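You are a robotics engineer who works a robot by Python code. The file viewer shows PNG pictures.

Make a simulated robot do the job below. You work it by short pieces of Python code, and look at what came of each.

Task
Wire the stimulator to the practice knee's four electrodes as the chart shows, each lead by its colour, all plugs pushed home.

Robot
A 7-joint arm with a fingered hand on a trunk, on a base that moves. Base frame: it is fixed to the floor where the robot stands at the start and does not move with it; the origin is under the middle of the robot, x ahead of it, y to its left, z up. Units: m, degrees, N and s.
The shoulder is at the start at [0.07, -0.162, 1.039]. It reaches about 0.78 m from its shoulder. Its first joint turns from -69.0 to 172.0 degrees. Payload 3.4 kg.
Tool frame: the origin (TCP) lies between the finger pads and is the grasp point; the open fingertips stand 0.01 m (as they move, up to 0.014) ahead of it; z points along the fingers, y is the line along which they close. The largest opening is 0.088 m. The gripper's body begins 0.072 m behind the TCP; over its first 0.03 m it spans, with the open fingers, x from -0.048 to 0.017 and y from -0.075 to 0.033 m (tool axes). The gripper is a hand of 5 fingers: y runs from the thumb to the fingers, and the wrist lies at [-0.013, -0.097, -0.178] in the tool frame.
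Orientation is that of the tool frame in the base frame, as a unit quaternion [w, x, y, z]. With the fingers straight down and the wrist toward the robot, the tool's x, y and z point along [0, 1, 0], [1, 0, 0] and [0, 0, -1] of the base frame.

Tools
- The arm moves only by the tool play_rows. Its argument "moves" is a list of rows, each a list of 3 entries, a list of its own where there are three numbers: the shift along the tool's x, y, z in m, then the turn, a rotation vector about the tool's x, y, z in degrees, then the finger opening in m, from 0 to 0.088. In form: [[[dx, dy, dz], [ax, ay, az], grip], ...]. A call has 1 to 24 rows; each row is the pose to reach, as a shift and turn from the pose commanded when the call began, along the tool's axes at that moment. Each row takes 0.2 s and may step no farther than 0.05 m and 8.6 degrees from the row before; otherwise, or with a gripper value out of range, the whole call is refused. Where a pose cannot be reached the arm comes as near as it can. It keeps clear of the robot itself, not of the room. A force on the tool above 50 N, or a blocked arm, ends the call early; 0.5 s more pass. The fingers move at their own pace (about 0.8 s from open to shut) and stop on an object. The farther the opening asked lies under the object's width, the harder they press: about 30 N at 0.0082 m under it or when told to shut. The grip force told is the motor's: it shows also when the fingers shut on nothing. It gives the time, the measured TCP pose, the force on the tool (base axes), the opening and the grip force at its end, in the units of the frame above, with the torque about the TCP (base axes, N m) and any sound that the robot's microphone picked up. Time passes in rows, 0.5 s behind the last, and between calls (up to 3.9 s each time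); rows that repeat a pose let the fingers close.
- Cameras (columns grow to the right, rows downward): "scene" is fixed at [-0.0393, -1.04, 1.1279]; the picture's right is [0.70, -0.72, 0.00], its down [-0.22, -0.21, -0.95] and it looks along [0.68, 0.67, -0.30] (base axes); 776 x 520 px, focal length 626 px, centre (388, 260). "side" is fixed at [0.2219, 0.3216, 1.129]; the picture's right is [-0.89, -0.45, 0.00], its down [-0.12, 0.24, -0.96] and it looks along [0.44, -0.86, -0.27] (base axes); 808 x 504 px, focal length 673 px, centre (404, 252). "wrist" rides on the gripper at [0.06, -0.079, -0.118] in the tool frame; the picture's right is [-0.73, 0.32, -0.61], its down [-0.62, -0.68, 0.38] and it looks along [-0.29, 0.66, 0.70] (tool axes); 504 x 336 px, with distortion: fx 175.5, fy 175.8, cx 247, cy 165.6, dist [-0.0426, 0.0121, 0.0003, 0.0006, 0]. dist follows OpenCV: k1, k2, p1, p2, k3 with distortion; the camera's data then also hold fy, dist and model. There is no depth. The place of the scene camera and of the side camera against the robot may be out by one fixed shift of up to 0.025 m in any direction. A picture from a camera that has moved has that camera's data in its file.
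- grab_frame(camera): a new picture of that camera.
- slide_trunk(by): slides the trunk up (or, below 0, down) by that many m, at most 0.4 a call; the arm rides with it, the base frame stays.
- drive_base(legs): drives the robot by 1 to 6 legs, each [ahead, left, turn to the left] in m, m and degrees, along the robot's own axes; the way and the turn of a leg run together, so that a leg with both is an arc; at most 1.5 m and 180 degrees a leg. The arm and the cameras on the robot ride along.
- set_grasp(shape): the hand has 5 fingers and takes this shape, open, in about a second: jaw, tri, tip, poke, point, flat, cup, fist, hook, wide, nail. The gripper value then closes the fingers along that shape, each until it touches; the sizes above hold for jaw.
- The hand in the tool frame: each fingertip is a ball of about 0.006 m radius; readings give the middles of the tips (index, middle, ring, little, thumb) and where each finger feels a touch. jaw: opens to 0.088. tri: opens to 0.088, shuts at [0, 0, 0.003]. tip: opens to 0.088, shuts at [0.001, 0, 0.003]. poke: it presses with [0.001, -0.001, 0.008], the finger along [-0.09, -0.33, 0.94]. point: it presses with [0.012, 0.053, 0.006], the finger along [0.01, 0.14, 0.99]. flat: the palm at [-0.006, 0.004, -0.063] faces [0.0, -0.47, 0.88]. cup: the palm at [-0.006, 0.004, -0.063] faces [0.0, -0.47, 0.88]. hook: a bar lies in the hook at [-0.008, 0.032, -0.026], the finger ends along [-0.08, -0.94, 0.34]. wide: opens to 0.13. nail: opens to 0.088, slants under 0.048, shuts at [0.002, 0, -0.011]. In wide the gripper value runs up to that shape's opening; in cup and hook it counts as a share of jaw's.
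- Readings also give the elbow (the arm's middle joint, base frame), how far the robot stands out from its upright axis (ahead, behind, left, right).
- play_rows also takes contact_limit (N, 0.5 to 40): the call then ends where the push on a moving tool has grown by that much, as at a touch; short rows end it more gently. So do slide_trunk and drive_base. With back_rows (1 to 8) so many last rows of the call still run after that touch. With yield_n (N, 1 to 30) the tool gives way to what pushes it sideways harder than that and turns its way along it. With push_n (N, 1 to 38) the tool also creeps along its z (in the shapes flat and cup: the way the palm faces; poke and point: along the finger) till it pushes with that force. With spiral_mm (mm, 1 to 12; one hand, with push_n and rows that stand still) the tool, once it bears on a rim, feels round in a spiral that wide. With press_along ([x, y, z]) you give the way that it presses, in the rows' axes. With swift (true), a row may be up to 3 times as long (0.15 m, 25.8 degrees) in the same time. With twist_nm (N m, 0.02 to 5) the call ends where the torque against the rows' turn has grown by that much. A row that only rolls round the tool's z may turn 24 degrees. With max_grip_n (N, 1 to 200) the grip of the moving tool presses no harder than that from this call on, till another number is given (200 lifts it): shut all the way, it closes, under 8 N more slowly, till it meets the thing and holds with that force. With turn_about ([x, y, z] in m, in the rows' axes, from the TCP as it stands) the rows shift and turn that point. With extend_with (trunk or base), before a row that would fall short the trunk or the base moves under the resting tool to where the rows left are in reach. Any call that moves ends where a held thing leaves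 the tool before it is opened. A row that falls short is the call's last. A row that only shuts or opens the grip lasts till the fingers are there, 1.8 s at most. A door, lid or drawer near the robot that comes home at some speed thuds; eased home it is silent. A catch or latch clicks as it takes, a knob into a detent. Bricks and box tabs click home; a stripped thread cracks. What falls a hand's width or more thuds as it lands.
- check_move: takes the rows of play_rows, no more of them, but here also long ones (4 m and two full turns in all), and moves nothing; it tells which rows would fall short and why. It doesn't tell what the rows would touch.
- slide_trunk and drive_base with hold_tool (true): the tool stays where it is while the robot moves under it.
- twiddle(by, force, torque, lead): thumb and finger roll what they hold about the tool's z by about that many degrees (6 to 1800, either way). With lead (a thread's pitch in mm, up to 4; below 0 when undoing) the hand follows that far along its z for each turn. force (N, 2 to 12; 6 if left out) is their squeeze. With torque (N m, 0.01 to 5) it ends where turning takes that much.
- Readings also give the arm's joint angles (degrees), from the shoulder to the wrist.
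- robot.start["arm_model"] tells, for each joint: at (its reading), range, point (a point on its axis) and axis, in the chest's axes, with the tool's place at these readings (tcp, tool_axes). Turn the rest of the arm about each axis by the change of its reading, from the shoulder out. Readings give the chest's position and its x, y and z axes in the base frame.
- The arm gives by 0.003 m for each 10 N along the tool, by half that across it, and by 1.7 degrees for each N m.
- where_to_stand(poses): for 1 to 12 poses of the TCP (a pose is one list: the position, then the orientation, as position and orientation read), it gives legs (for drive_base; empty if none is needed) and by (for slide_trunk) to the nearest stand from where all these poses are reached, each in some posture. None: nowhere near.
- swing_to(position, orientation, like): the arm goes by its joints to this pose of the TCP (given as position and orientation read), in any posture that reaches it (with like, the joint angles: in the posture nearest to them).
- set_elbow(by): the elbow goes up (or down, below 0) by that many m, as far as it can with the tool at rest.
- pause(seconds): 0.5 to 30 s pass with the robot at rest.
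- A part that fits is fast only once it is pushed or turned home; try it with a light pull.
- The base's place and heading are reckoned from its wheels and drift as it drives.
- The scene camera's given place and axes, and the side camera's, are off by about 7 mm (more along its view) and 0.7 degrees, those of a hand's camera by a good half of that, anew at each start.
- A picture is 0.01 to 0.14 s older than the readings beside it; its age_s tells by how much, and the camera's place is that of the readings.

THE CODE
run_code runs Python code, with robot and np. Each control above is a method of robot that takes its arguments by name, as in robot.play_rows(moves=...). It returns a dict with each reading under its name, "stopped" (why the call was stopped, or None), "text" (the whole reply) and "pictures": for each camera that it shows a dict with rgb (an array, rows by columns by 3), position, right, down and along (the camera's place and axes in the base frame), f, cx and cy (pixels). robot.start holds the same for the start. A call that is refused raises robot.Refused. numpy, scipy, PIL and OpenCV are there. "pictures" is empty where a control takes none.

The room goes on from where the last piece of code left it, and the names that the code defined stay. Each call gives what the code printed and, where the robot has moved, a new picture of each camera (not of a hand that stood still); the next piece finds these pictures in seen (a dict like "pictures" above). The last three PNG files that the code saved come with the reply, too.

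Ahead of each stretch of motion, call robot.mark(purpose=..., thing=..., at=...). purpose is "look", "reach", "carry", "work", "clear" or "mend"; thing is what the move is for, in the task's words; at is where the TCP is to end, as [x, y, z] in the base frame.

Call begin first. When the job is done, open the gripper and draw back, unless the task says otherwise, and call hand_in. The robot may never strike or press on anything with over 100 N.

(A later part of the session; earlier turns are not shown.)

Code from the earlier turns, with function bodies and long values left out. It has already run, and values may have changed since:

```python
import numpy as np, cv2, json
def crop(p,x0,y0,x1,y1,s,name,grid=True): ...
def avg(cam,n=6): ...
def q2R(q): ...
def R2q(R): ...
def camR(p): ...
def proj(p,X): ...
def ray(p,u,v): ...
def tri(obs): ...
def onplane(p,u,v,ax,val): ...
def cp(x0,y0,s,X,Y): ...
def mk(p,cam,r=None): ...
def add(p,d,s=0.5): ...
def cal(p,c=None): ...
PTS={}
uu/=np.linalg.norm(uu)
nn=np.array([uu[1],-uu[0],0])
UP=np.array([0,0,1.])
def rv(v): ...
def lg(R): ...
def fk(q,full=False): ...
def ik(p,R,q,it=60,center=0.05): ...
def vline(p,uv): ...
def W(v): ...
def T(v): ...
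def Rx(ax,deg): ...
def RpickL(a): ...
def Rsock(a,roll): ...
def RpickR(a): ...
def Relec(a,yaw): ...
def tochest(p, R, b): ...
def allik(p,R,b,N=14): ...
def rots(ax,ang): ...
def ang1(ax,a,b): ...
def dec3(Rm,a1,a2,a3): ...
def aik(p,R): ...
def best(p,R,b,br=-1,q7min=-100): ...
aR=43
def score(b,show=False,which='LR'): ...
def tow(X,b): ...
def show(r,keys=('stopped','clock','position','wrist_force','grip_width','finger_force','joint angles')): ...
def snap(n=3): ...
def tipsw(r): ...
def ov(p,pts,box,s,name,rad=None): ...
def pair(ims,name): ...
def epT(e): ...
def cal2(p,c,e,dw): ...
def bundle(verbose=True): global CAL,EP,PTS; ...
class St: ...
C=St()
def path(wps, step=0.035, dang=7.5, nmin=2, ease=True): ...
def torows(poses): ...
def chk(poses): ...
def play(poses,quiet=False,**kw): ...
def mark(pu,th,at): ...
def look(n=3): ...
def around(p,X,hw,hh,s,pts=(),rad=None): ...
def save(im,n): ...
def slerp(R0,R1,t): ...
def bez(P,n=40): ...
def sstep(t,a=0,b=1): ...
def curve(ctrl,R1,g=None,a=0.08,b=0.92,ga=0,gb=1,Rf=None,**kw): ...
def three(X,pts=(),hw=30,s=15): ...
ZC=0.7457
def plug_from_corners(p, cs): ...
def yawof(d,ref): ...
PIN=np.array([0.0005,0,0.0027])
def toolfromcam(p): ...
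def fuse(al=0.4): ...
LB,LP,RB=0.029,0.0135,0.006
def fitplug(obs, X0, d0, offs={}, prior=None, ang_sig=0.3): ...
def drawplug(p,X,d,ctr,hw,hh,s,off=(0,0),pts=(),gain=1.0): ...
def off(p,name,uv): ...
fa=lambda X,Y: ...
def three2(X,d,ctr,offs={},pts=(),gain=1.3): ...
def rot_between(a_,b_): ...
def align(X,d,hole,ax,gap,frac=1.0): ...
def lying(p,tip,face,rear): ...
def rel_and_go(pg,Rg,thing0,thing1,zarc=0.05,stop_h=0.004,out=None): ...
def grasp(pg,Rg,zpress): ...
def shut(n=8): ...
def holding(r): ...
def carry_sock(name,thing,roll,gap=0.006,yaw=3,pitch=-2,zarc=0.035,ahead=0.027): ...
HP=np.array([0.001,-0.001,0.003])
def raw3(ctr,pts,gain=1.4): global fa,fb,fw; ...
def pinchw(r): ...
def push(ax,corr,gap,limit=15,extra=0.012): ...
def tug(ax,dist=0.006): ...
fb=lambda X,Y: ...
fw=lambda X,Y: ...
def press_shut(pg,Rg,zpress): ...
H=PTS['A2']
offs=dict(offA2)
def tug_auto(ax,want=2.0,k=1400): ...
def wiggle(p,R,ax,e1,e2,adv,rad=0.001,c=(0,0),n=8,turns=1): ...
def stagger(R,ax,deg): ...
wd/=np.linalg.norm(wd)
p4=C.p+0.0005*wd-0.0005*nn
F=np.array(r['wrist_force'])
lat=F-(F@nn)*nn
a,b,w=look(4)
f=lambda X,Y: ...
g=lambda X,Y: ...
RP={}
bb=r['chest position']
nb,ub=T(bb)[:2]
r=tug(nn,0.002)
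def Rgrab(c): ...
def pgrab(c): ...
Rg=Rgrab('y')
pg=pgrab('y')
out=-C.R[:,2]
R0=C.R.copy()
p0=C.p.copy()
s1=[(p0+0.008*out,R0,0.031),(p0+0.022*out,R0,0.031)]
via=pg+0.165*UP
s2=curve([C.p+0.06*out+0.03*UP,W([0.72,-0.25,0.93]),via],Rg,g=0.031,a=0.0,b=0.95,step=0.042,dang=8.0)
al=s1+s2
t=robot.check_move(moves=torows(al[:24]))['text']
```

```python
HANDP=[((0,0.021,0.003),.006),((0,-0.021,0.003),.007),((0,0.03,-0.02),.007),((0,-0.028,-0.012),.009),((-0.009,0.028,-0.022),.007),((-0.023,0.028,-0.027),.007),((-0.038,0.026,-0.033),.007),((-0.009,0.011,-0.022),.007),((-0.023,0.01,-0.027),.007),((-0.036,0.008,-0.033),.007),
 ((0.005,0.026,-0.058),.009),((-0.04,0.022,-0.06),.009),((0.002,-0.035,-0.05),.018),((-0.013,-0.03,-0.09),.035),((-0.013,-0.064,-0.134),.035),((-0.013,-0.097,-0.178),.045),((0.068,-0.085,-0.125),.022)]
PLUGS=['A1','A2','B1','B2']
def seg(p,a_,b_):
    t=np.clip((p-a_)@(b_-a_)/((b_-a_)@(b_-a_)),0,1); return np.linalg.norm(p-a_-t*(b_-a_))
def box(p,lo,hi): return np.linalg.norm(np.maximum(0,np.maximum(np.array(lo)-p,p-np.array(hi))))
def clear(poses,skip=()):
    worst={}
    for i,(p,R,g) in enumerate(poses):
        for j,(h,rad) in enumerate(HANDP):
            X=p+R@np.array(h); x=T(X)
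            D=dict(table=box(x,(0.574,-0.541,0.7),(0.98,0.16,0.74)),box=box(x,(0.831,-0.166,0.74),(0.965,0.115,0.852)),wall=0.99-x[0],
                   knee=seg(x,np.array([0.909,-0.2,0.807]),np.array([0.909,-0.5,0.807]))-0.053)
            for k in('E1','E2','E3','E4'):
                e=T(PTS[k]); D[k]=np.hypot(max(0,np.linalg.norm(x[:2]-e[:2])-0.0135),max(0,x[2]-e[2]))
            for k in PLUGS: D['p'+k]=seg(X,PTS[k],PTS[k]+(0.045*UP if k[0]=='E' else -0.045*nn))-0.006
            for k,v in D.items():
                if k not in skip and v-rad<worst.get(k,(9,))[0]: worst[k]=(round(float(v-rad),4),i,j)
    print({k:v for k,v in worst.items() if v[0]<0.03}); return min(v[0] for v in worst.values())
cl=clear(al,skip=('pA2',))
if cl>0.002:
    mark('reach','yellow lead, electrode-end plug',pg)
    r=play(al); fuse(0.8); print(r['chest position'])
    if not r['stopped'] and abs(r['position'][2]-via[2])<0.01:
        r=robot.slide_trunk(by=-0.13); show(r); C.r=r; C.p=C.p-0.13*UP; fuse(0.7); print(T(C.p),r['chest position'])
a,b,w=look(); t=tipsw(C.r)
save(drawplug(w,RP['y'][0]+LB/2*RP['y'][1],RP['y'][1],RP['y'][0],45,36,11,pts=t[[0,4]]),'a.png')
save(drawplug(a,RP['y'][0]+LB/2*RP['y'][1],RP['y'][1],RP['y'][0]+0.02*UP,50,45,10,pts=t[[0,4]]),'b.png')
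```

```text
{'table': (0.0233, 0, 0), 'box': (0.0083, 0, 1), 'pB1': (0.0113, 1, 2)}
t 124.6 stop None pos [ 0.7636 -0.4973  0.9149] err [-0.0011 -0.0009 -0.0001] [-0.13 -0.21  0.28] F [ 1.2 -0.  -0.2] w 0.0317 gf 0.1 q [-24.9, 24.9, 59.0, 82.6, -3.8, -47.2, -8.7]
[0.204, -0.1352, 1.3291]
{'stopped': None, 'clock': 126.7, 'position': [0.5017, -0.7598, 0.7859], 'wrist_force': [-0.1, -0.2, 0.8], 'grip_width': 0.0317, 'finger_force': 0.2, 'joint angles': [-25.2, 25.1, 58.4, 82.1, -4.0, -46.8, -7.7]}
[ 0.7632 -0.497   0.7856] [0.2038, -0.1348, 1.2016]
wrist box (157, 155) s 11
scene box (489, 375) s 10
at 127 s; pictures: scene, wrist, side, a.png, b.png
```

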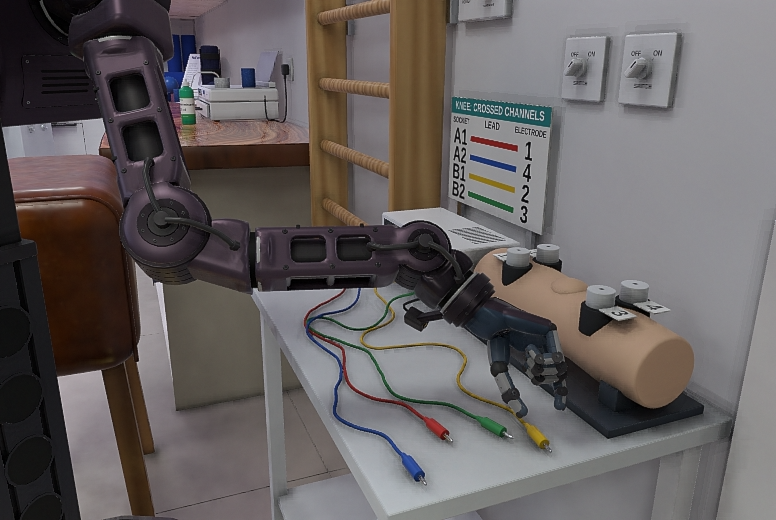

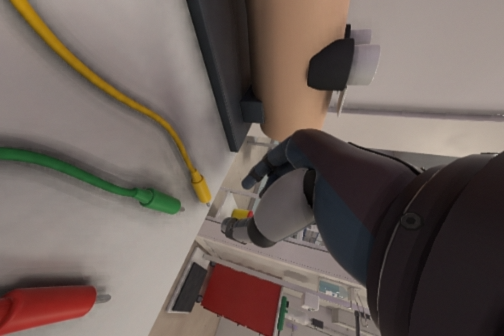

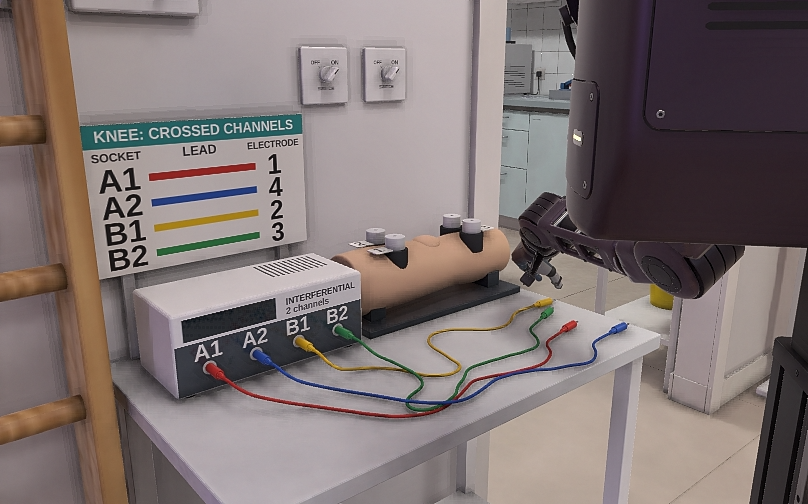

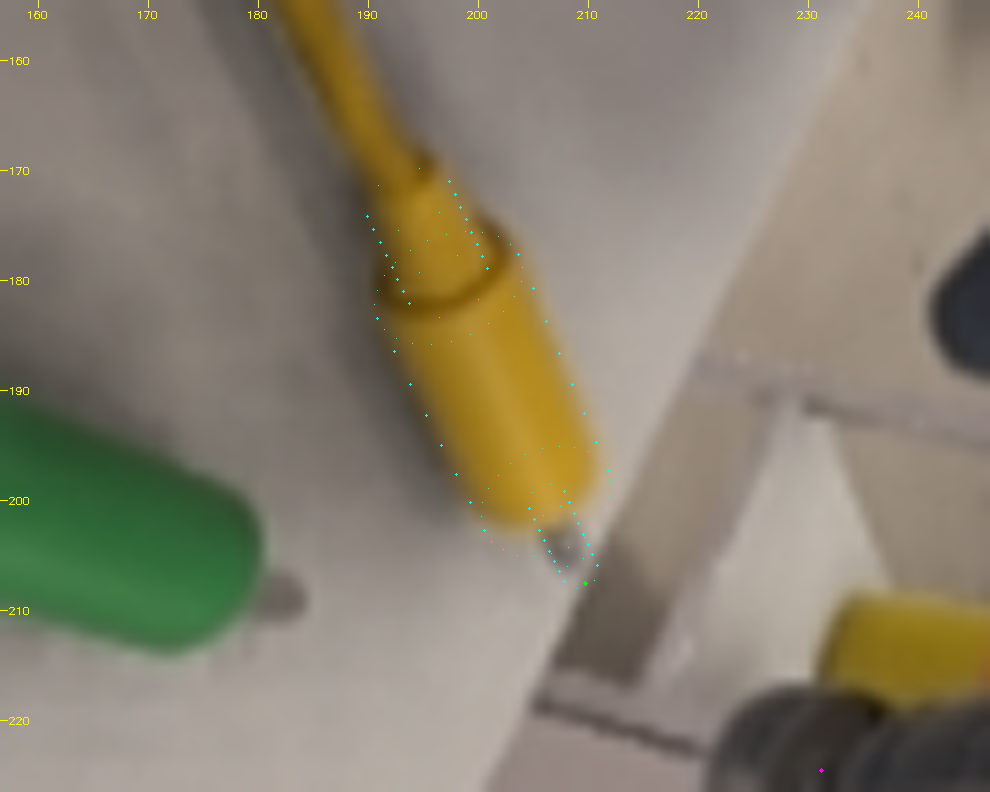

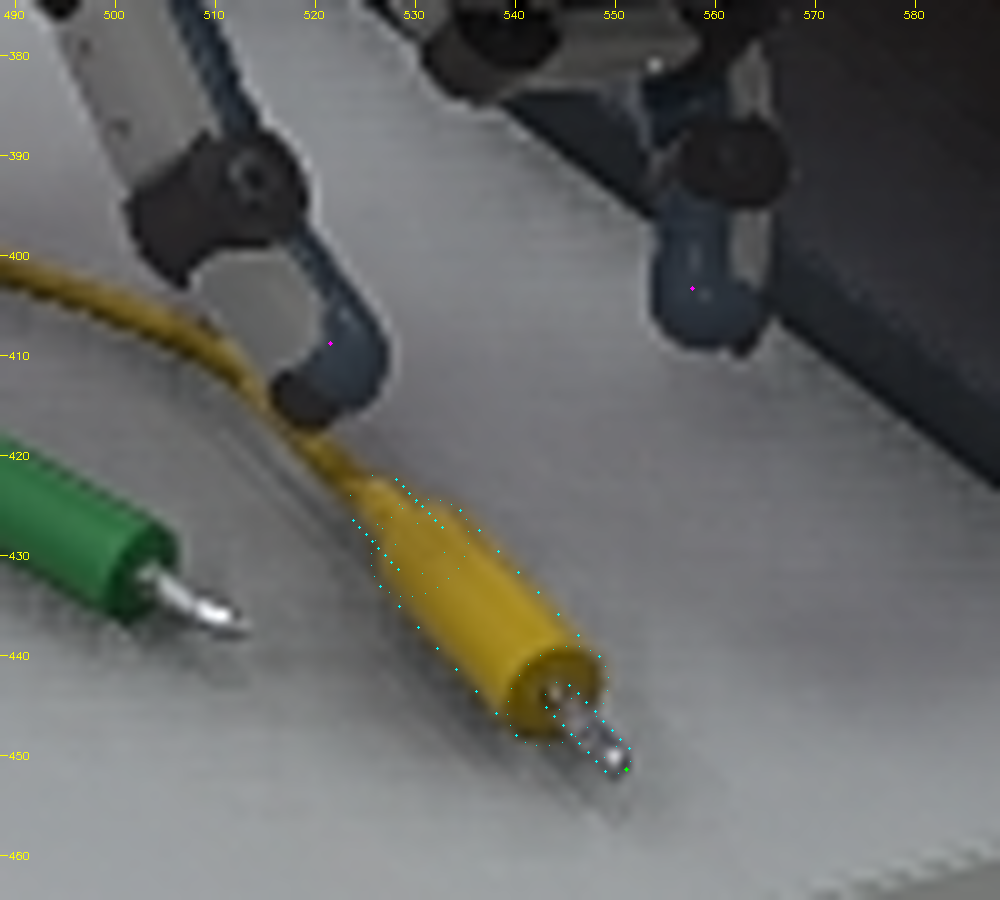

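```python
print(clear([(pg,Rg,0.027)]))
pg=pg-0.0005*RP['y'][1]
r=play([(pg+h*UP,Rg,0.0275) for h in(0.024,0.012,0.005)])
fuse(0.4)
r=play([(pg+h*UP,Rg,0.0275) for h in(0.002,0.0,-0.002,-0.0035)],contact_limit=4.5); print(r['fingertips'][0],r['fingertips'][4],r.get('touch'))
a,b,w=look(); t=tipsw(C.r)
save(drawplug(w,None,None,RP['y'][0],36,30,12,pts=t[[0,4]]),'a.png')
save(drawplug(a,None,None,RP['y'][0]+0.005*UP,36,30,13,pts=t[[0,4]]),'b.png')
```

```text
{'table': (0.0008, 0, 1)}
0.0008
t 127.8 stop None pos [ 0.7643 -0.4948  0.7551] err [-0.0004  0.0011  0.0001] [-0.19 -0.24 -0.25] F [ 0.   0.  -0.5] w 0.0296 gf 0.0 q [-21.7, 24.7, 57.1, 74.9, -8.2, -41.3, -5.8]
t 129.4 stop stopped in row 4: the force on the tool changed by as much as was asked; the commanded pose now lies on the row's line, as far along as the tool got pos [ 0.7652 -0.4955  0.7485] err [0.0004 0.0004 0.002 ] [-0.1  -0.12 -0.19] F [-0.6  0.7 -0.3] w 0.0227 gf 8.3 q [-21.0, 24.8, 56.9, 73.1, -8.9, -40.1, -5.5]
[0.0017, 0.0111, 0.0007] [0.0018, -0.0105, 0.0014] [[0.0003, 0.0072, 0.0015], None, None, None, [0.0007, -0.0059, 0.0023]]
wrist box (202, 172) s 12
scene box (502, 402) s 13
at 129 s; pictures: scene, wrist, side, a.png, b.png
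```

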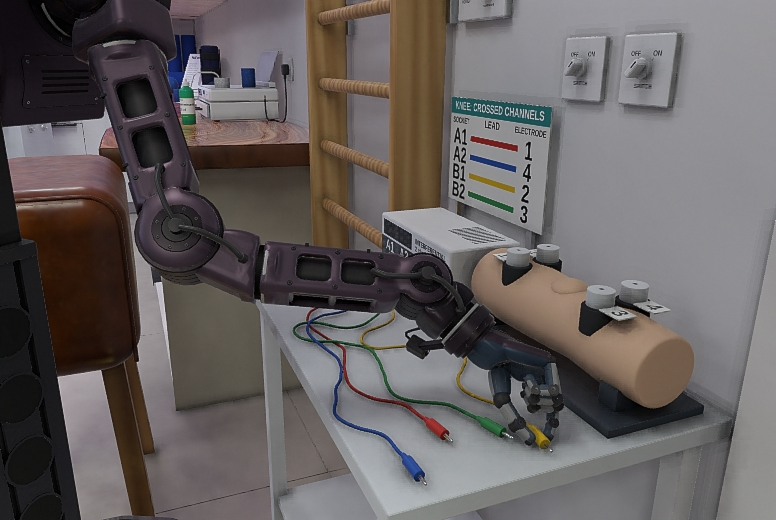

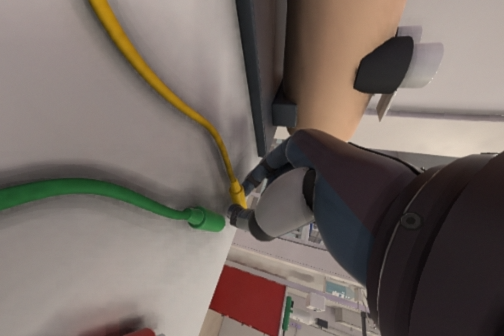

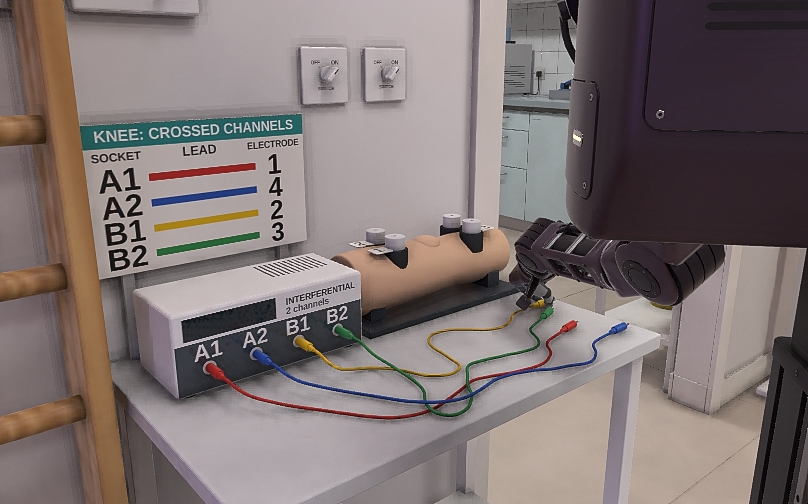

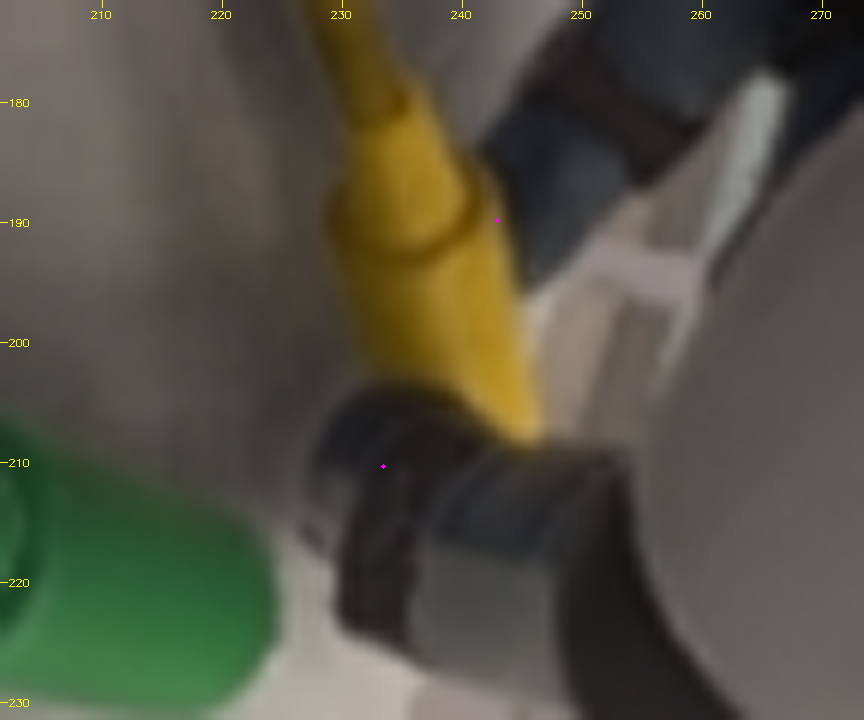

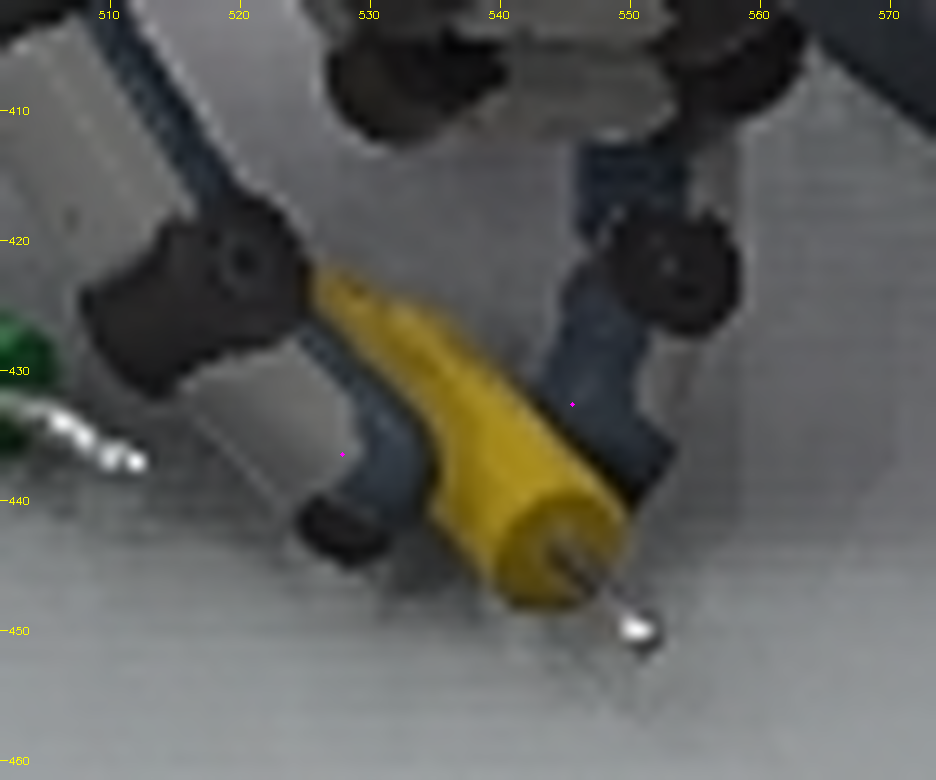

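```python
a,b,w=look(1)
save(a['rgb'],'a.png') if False else None
```

```text
at 129 s; pictures: none, as the robot has not moved
```

```python
print(HANDP,PLUGS)
from PIL import Image
Image.fromarray(a['rgb'].astype(np.uint8)).resize((1552,1040),Image.LANCZOS).save('a.png')
Image.fromarray(b['rgb'].astype(np.uint8)).resize((1616,1008),Image.LANCZOS).save('b.png')
Image.fromarray(w['rgb'].astype(np.uint8)).resize((1512,1008),Image.LANCZOS).save('c.png')
print(C.r['text'])
```

```text
[((0, 0.021, 0.003), 0.006), ((0, -0.021, 0.003), 0.007), ((0, 0.03, -0.02), 0.007), ((0, -0.028, -0.012), 0.009), ((-0.009, 0.028, -0.022), 0.007), ((-0.023, 0.028, -0.027), 0.007), ((-0.038, 0.026, -0.033), 0.007), ((-0.009, 0.011, -0.022), 0.007), ((-0.023, 0.01, -0.027), 0.007), ((-0.036, 0.008, -0.033), 0.007), ((0.005, 0.026, -0.058), 0.009), ((-0.04, 0.022, -0.06), 0.009), ((0.002, -0.035, -0.05), 0.018), ((-0.013, -0.03, -0.09), 0.035), ((-0.013, -0.064, -0.134), 0.035), ((-0.013, -0.097, -0.178), 0.045), ((0.068, -0.085, -0.125), 0.022)] ['A1', 'A2', 'B1', 'B2']
clock: 129.4
position: [0.5043, -0.7594, 0.7485]
orientation: [0.187, 0.802, 0.471, -0.316]
wrist_force: [-0.3, 0.9, -0.3]
wrist_torque: [0.01, 0.01, -0.04]
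grip_width: 0.0227
finger_force: 8.3
shape: tip
fingertips: [[0.0017, 0.0111, 0.0007], [-0.0069, -0.0029, -0.0431], [-0.0209, -0.0063, -0.05], [-0.0296, -0.0062, -0.0551], [0.0018, -0.0105, 0.0014]]
touch: [[0.0003, 0.0072, 0.0015], -, -, -, [0.0007, -0.0059, 0.0023]]
joint angles: [-21.0, 24.8, 56.9, 73.1, -8.9, -40.1, -5.5]
elbow: [0.291, -0.4326, 0.9449]
joints allow a turn about the tool's z of: [90.0, -90.0]
trunk travel left (down, up): [-0.688, 0.252]
robot x, y, heading: [0.2044, -0.1314, 18.1]
stands out: [0.261, 0.261, 0.261, 0.713]
chest position: [0.204, -0.1349, 1.2015]
chest axes: [[0.9506, 0.3105, 0.0007], [-0.3105, 0.9506, 0.0023], [0.0, -0.0024, 1.0]]
stopped in row 4: the force on the tool changed by as much as was asked; the commanded pose now lies on the row's line, as far along as the tool got
at 129 s; pictures: a.png, b.png, c.png
```

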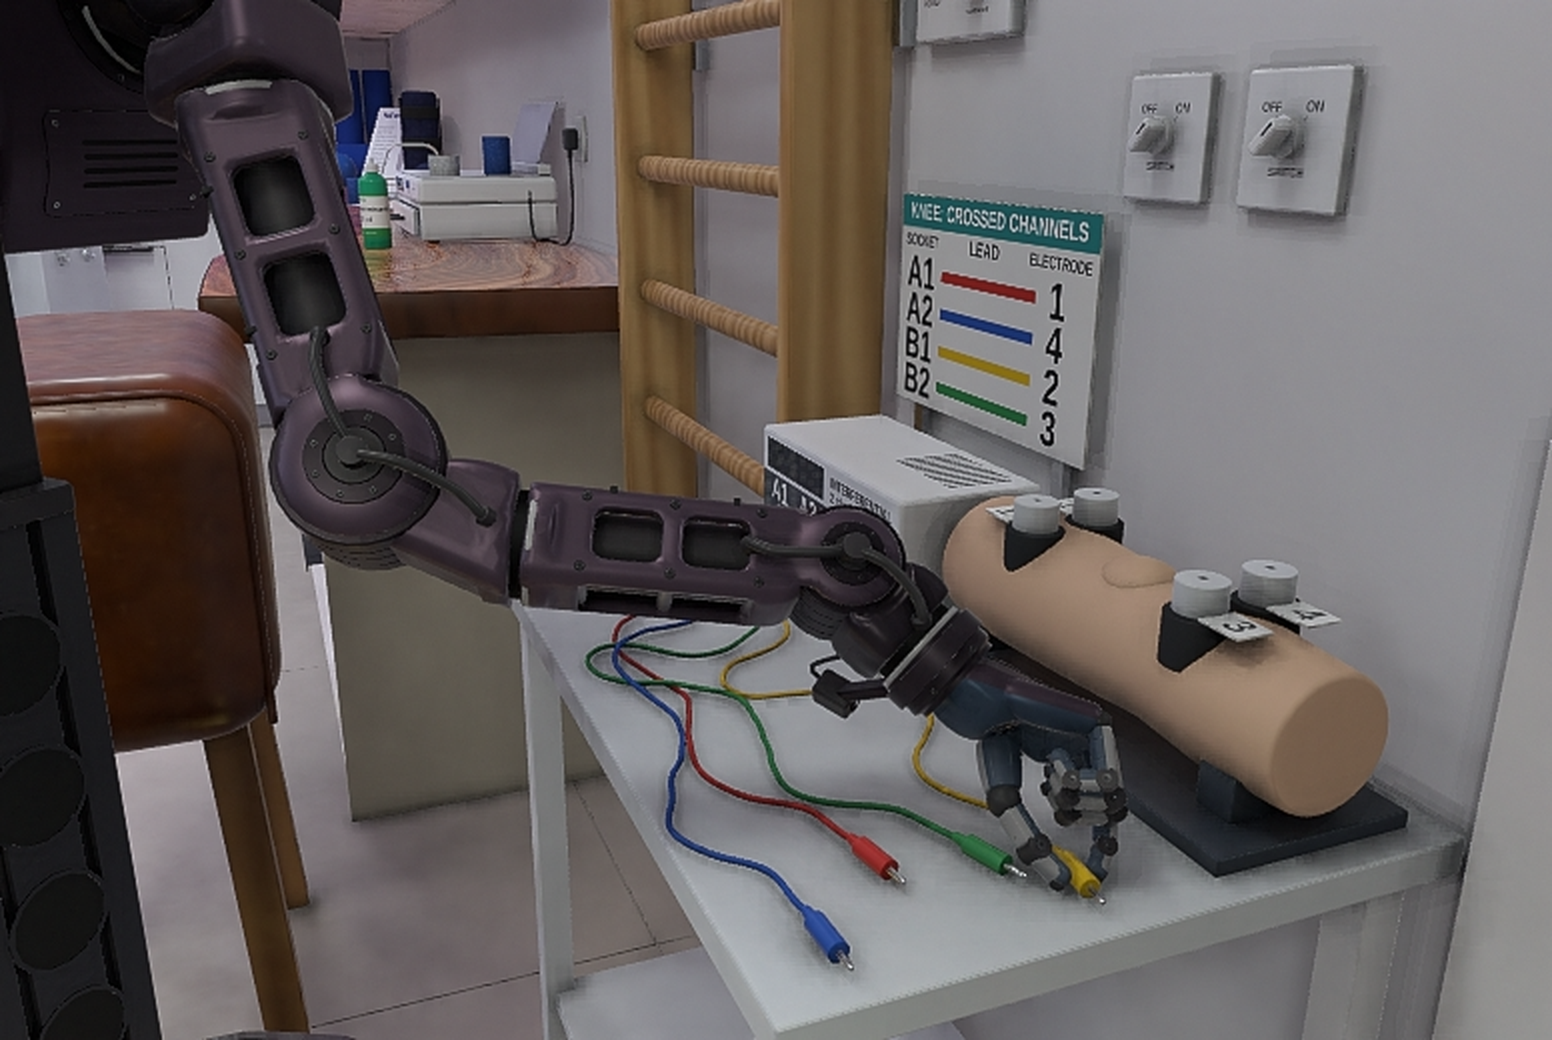

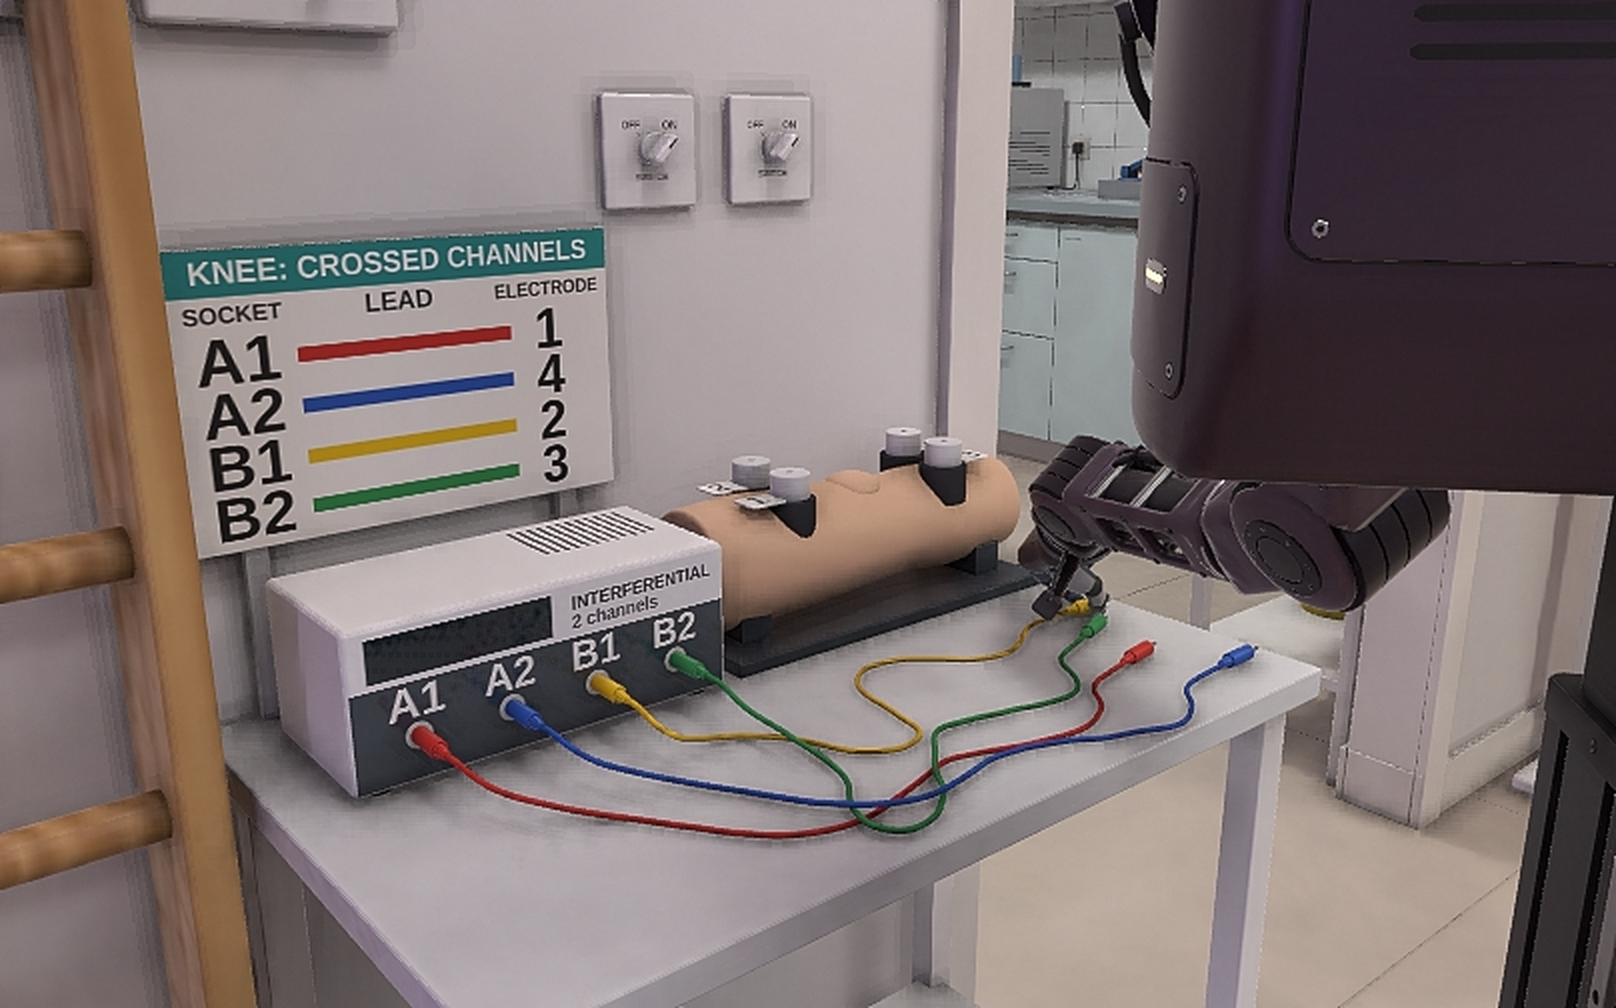

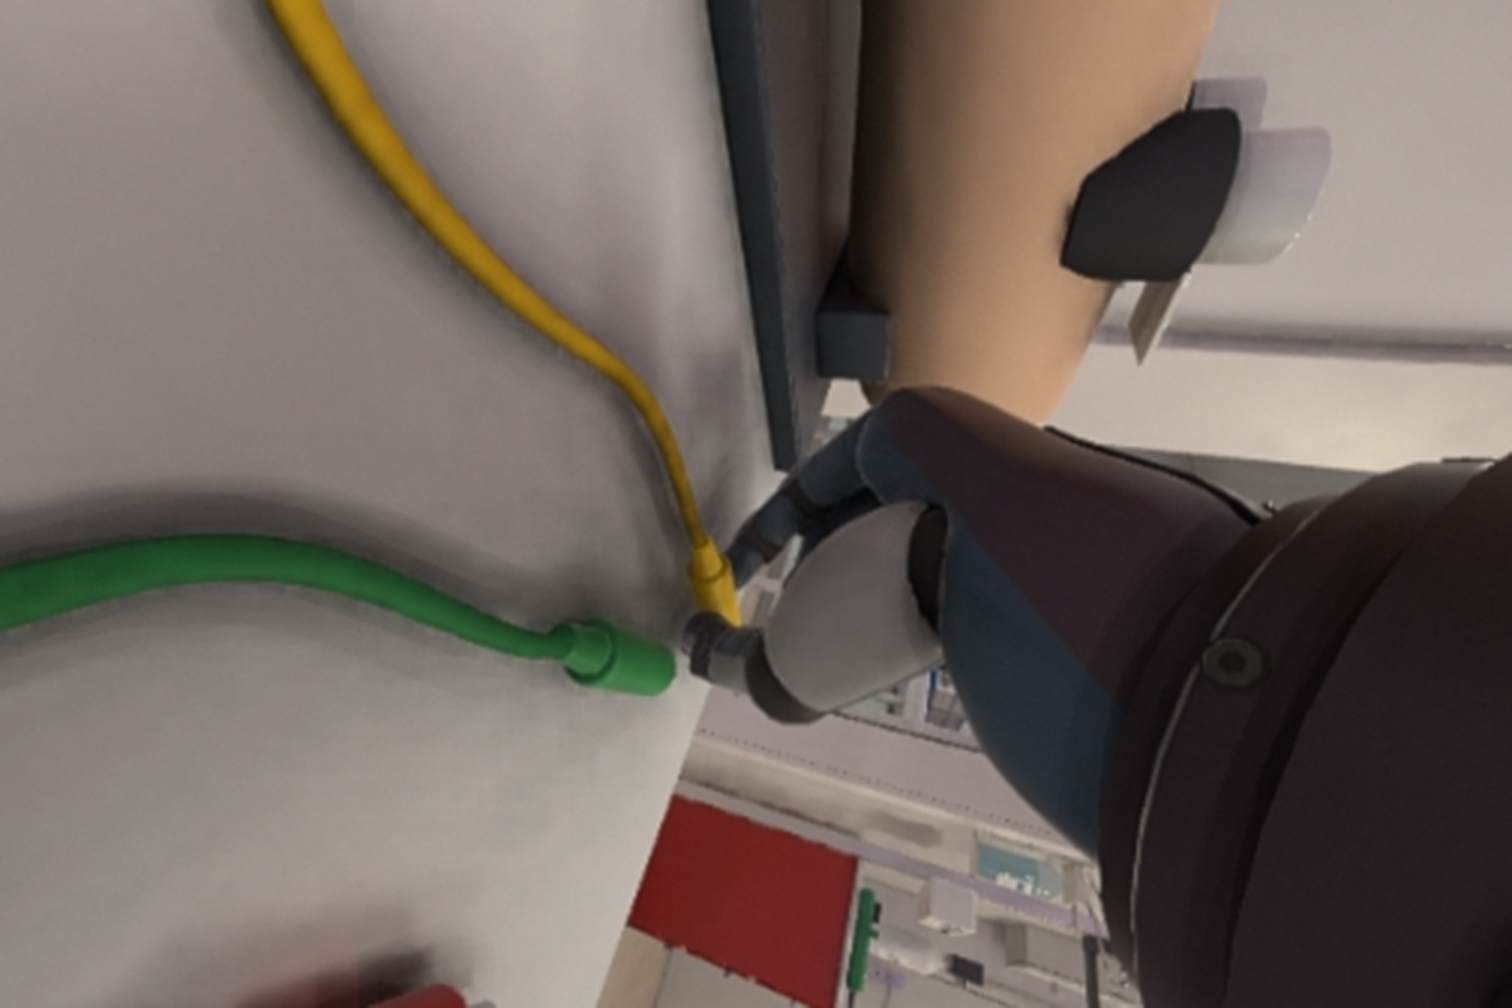

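```python
a,b,w=look(3)
pc=C.p+C.R@np.array([0.0005,0.0007,0.002])
print(T(pc))
raw3(pc,[pc])
crop(a,505,405,565,460,18,'c.png');
```

```text
[ 0.7658 -0.4966  0.7467]
wrist box (207, 176) s 16
side box (519, 283) s 22
scene box (516, 420) s 24
at 129 s; pictures: a.png, b.png, c.png
```

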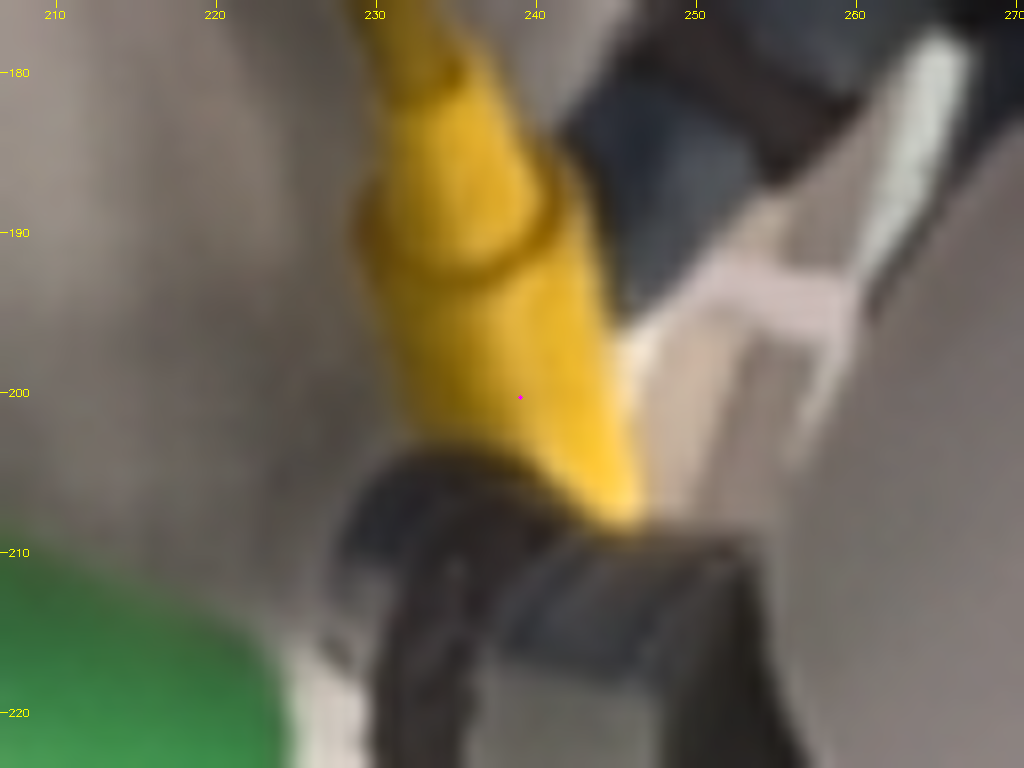

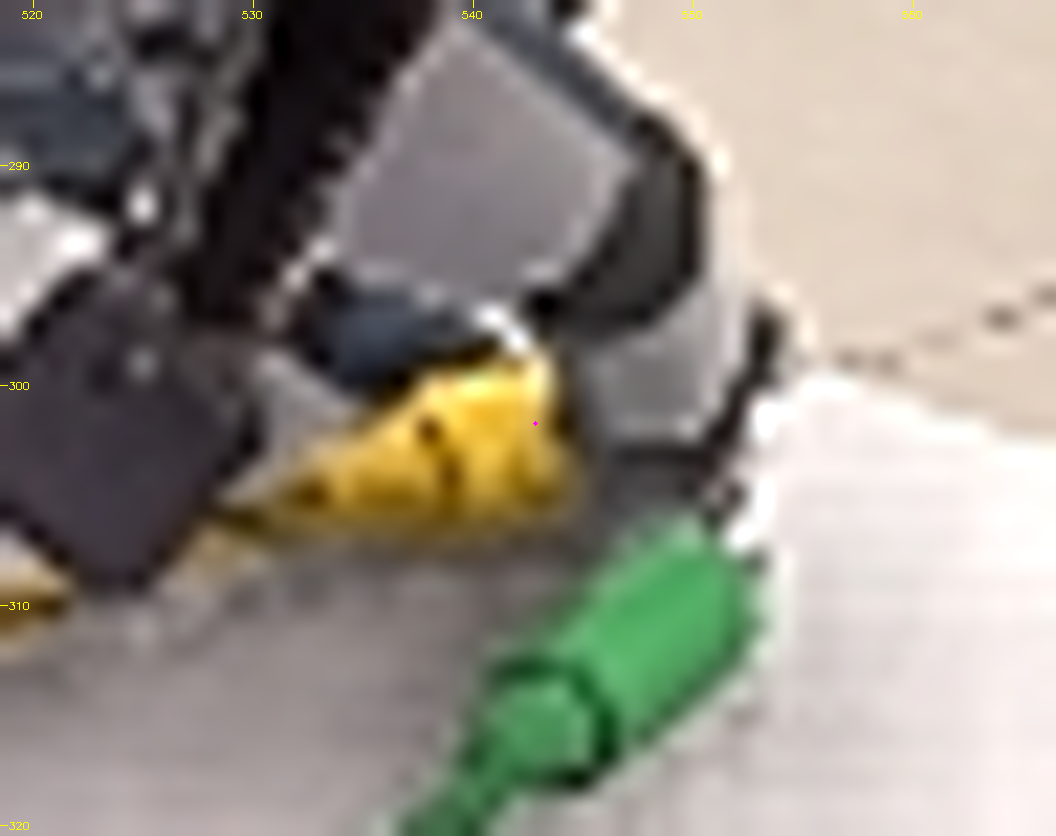

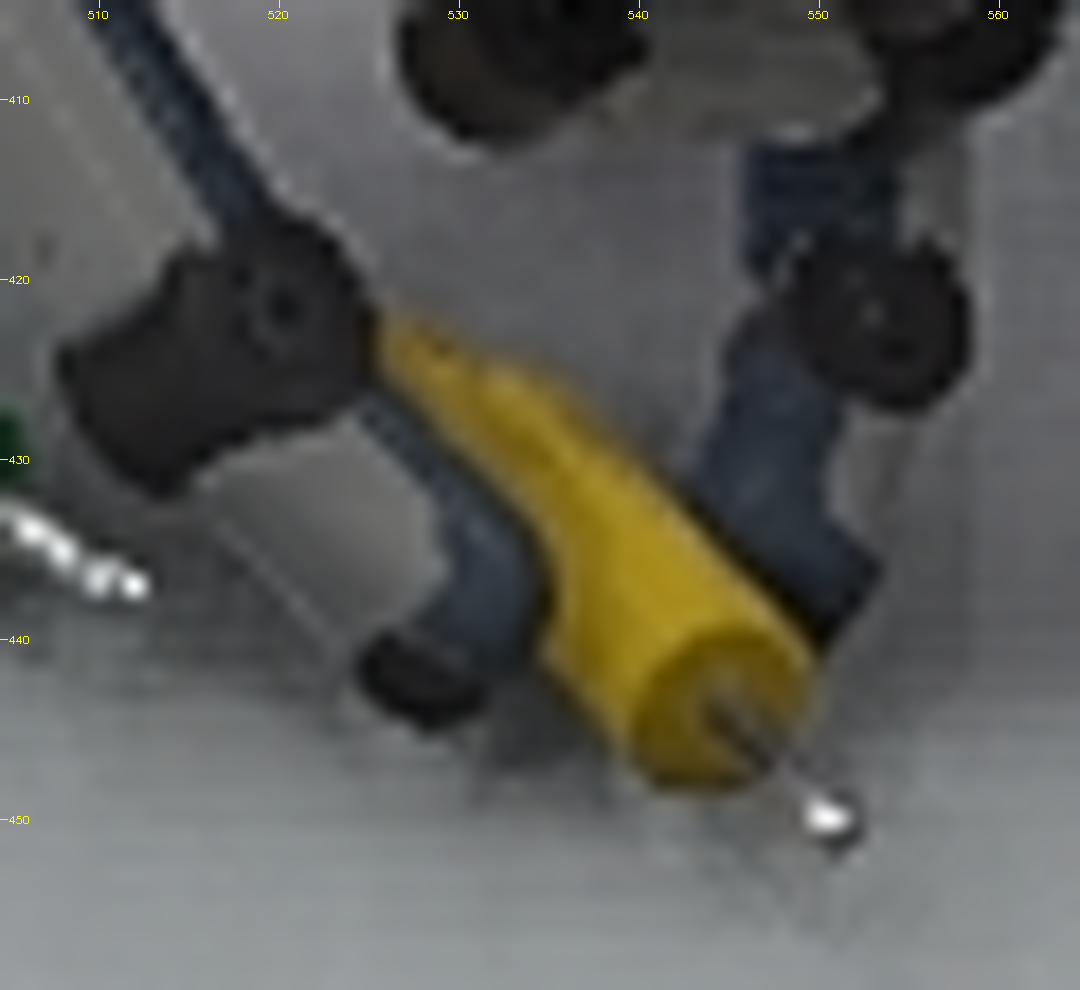

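```python
Rg=Rgrab('y')
q=C.p.copy(); q[2]=0.7470
mark('reach','yellow lead, electrode plug',q)
r=play([(q,Rg,0.0275)])
print(r['fingertips'][0],r['fingertips'][4],r['touch'])
r=shut(8)
```

```text
t 130.2 stop None pos [ 0.7635 -0.4966  0.7482] err [-0.0016 -0.001   0.0012] [-0.04  0.36  0.33] F [-0.3 -0.7  3.5] w 0.023 gf 0.1 q [-21.6, 25.1, 56.6, 72.9, -7.8, -39.9, -6.1]
[0.0, 0.0166, 0.0037] [-0.0011, -0.0188, 0.0019] [[0.0016, 0.0176, 0.0102], None, None, None, [0.0019, -0.0206, 0.0095]]
t 131.3 stop None pos [ 0.7653 -0.4953  0.7494] err [0.0001 0.0002 0.0024] [-0.02  0.21  0.39] F [ 1.1 -0.4  4.6] w 0.0128 gf 8.3 q [-21.5, 25.2, 56.6, 73.0, -7.8, -39.8, -6.0]
[0.0012, 0.0121, 0.0031] [-0.0006, -0.0086, 0.0002] [[0.0021, 0.0107, 0.0056], None, None, None, [-0.0004, -0.0036, 0.0015]]
at 131 s; pictures: scene, wrist, side
```

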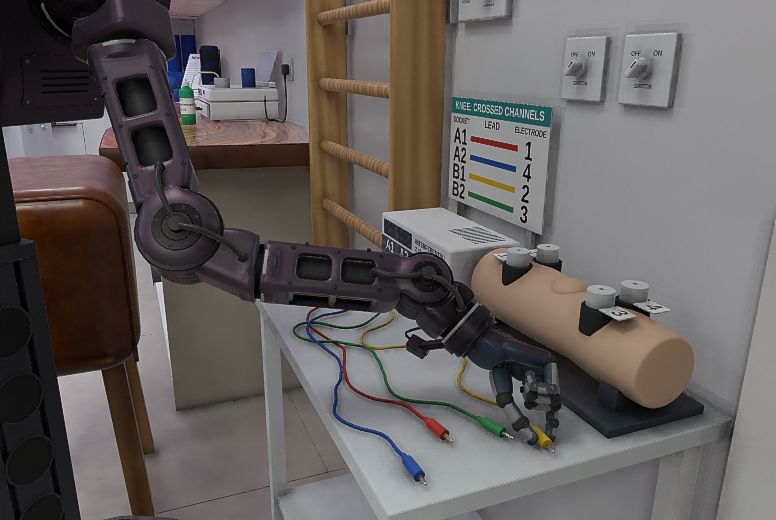

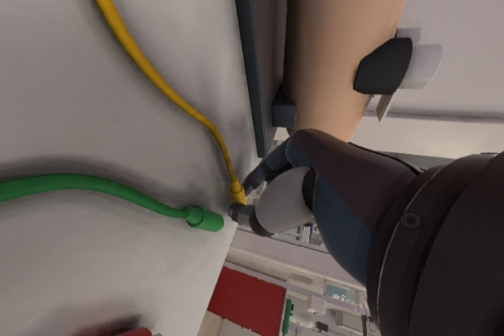

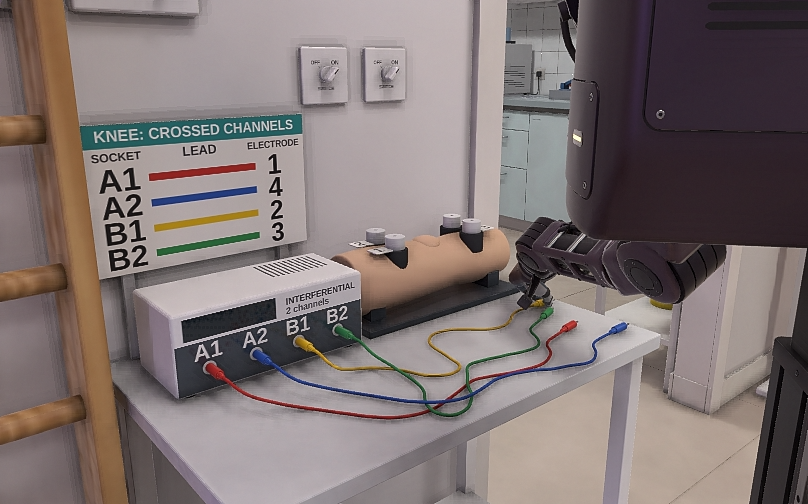

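```python
a,b,w=look(2)
pc=C.p+C.R@np.array([0.0005,0.0007,0.002]); raw3(pc,[pc])
dtool=Rg.T@RP['y'][1]; print('dtool',dtool)
for yaw in(-35,-50,-65):
    Re=Relec(aR,yaw); print(yaw,'x',T(Re[:,0]).round(2),'y',T(Re[:,1]).round(2),'z',T(Re[:,2]).round(2),'d',T(Re@dtool).round(3))
    pe=PTS['E2']+UP*(0.0275+0.006)-Re@HP
    print(' wrist',T(pe+Re@np.array([-0.013,-0.097,-0.178])),'cam',T(pe+Re@np.array([0.06,-0.079,-0.118])), 'rot',np.degrees(np.linalg.norm(lg(Re@C.R.T))))
    clear([(pe,Re,0),(pe-0.022*UP,Re,0)])
```

```text
wrist box (205, 177) s 16
side box (519, 284) s 22
scene box (516, 421) s 24
dtool [-0.7314 -0.      0.682 ]
-35 x [0.39 0.56 0.73] y [ 0.82 -0.57 -0.  ] z [ 0.42  0.6  -0.68] d [-0. -0. -1.]
 wrist [ 0.7738 -0.3273  1.0249] cam [ 0.8423 -0.2609  1.0374] rot 93.73660006830603
{'knee': (0.0203, 1, 9), 'E1': (0.0138, 1, 3), 'E2': (0.0056, 1, 1)}
-50 x [0.52 0.44 0.73] y [ 0.64 -0.77 -0.  ] z [ 0.56  0.47 -0.68] d [-0. -0. -1.]
 wrist [ 0.7634 -0.2838  1.0249] cam [ 0.8467 -0.2374  1.0374] rot 98.2718076509578
{'knee': (0.0188, 1, 6), 'E1': (0.0161, 1, 3), 'E2': (0.0056, 1, 1)}
-65 x [0.62 0.29 0.73] y [ 0.42 -0.91 -0.  ] z [ 0.66  0.31 -0.68] d [-0. -0. -1.]
 wrist [ 0.7646 -0.2391  1.0249] cam [ 0.8571 -0.2158  1.0374] rot 104.2905118198331
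{'knee': (0.0196, 1, 6), 'E1': (0.0128, 1, 9), 'E2': (0.0056, 1, 1)}
at 131 s; pictures: a.png, b.png, c.png
```

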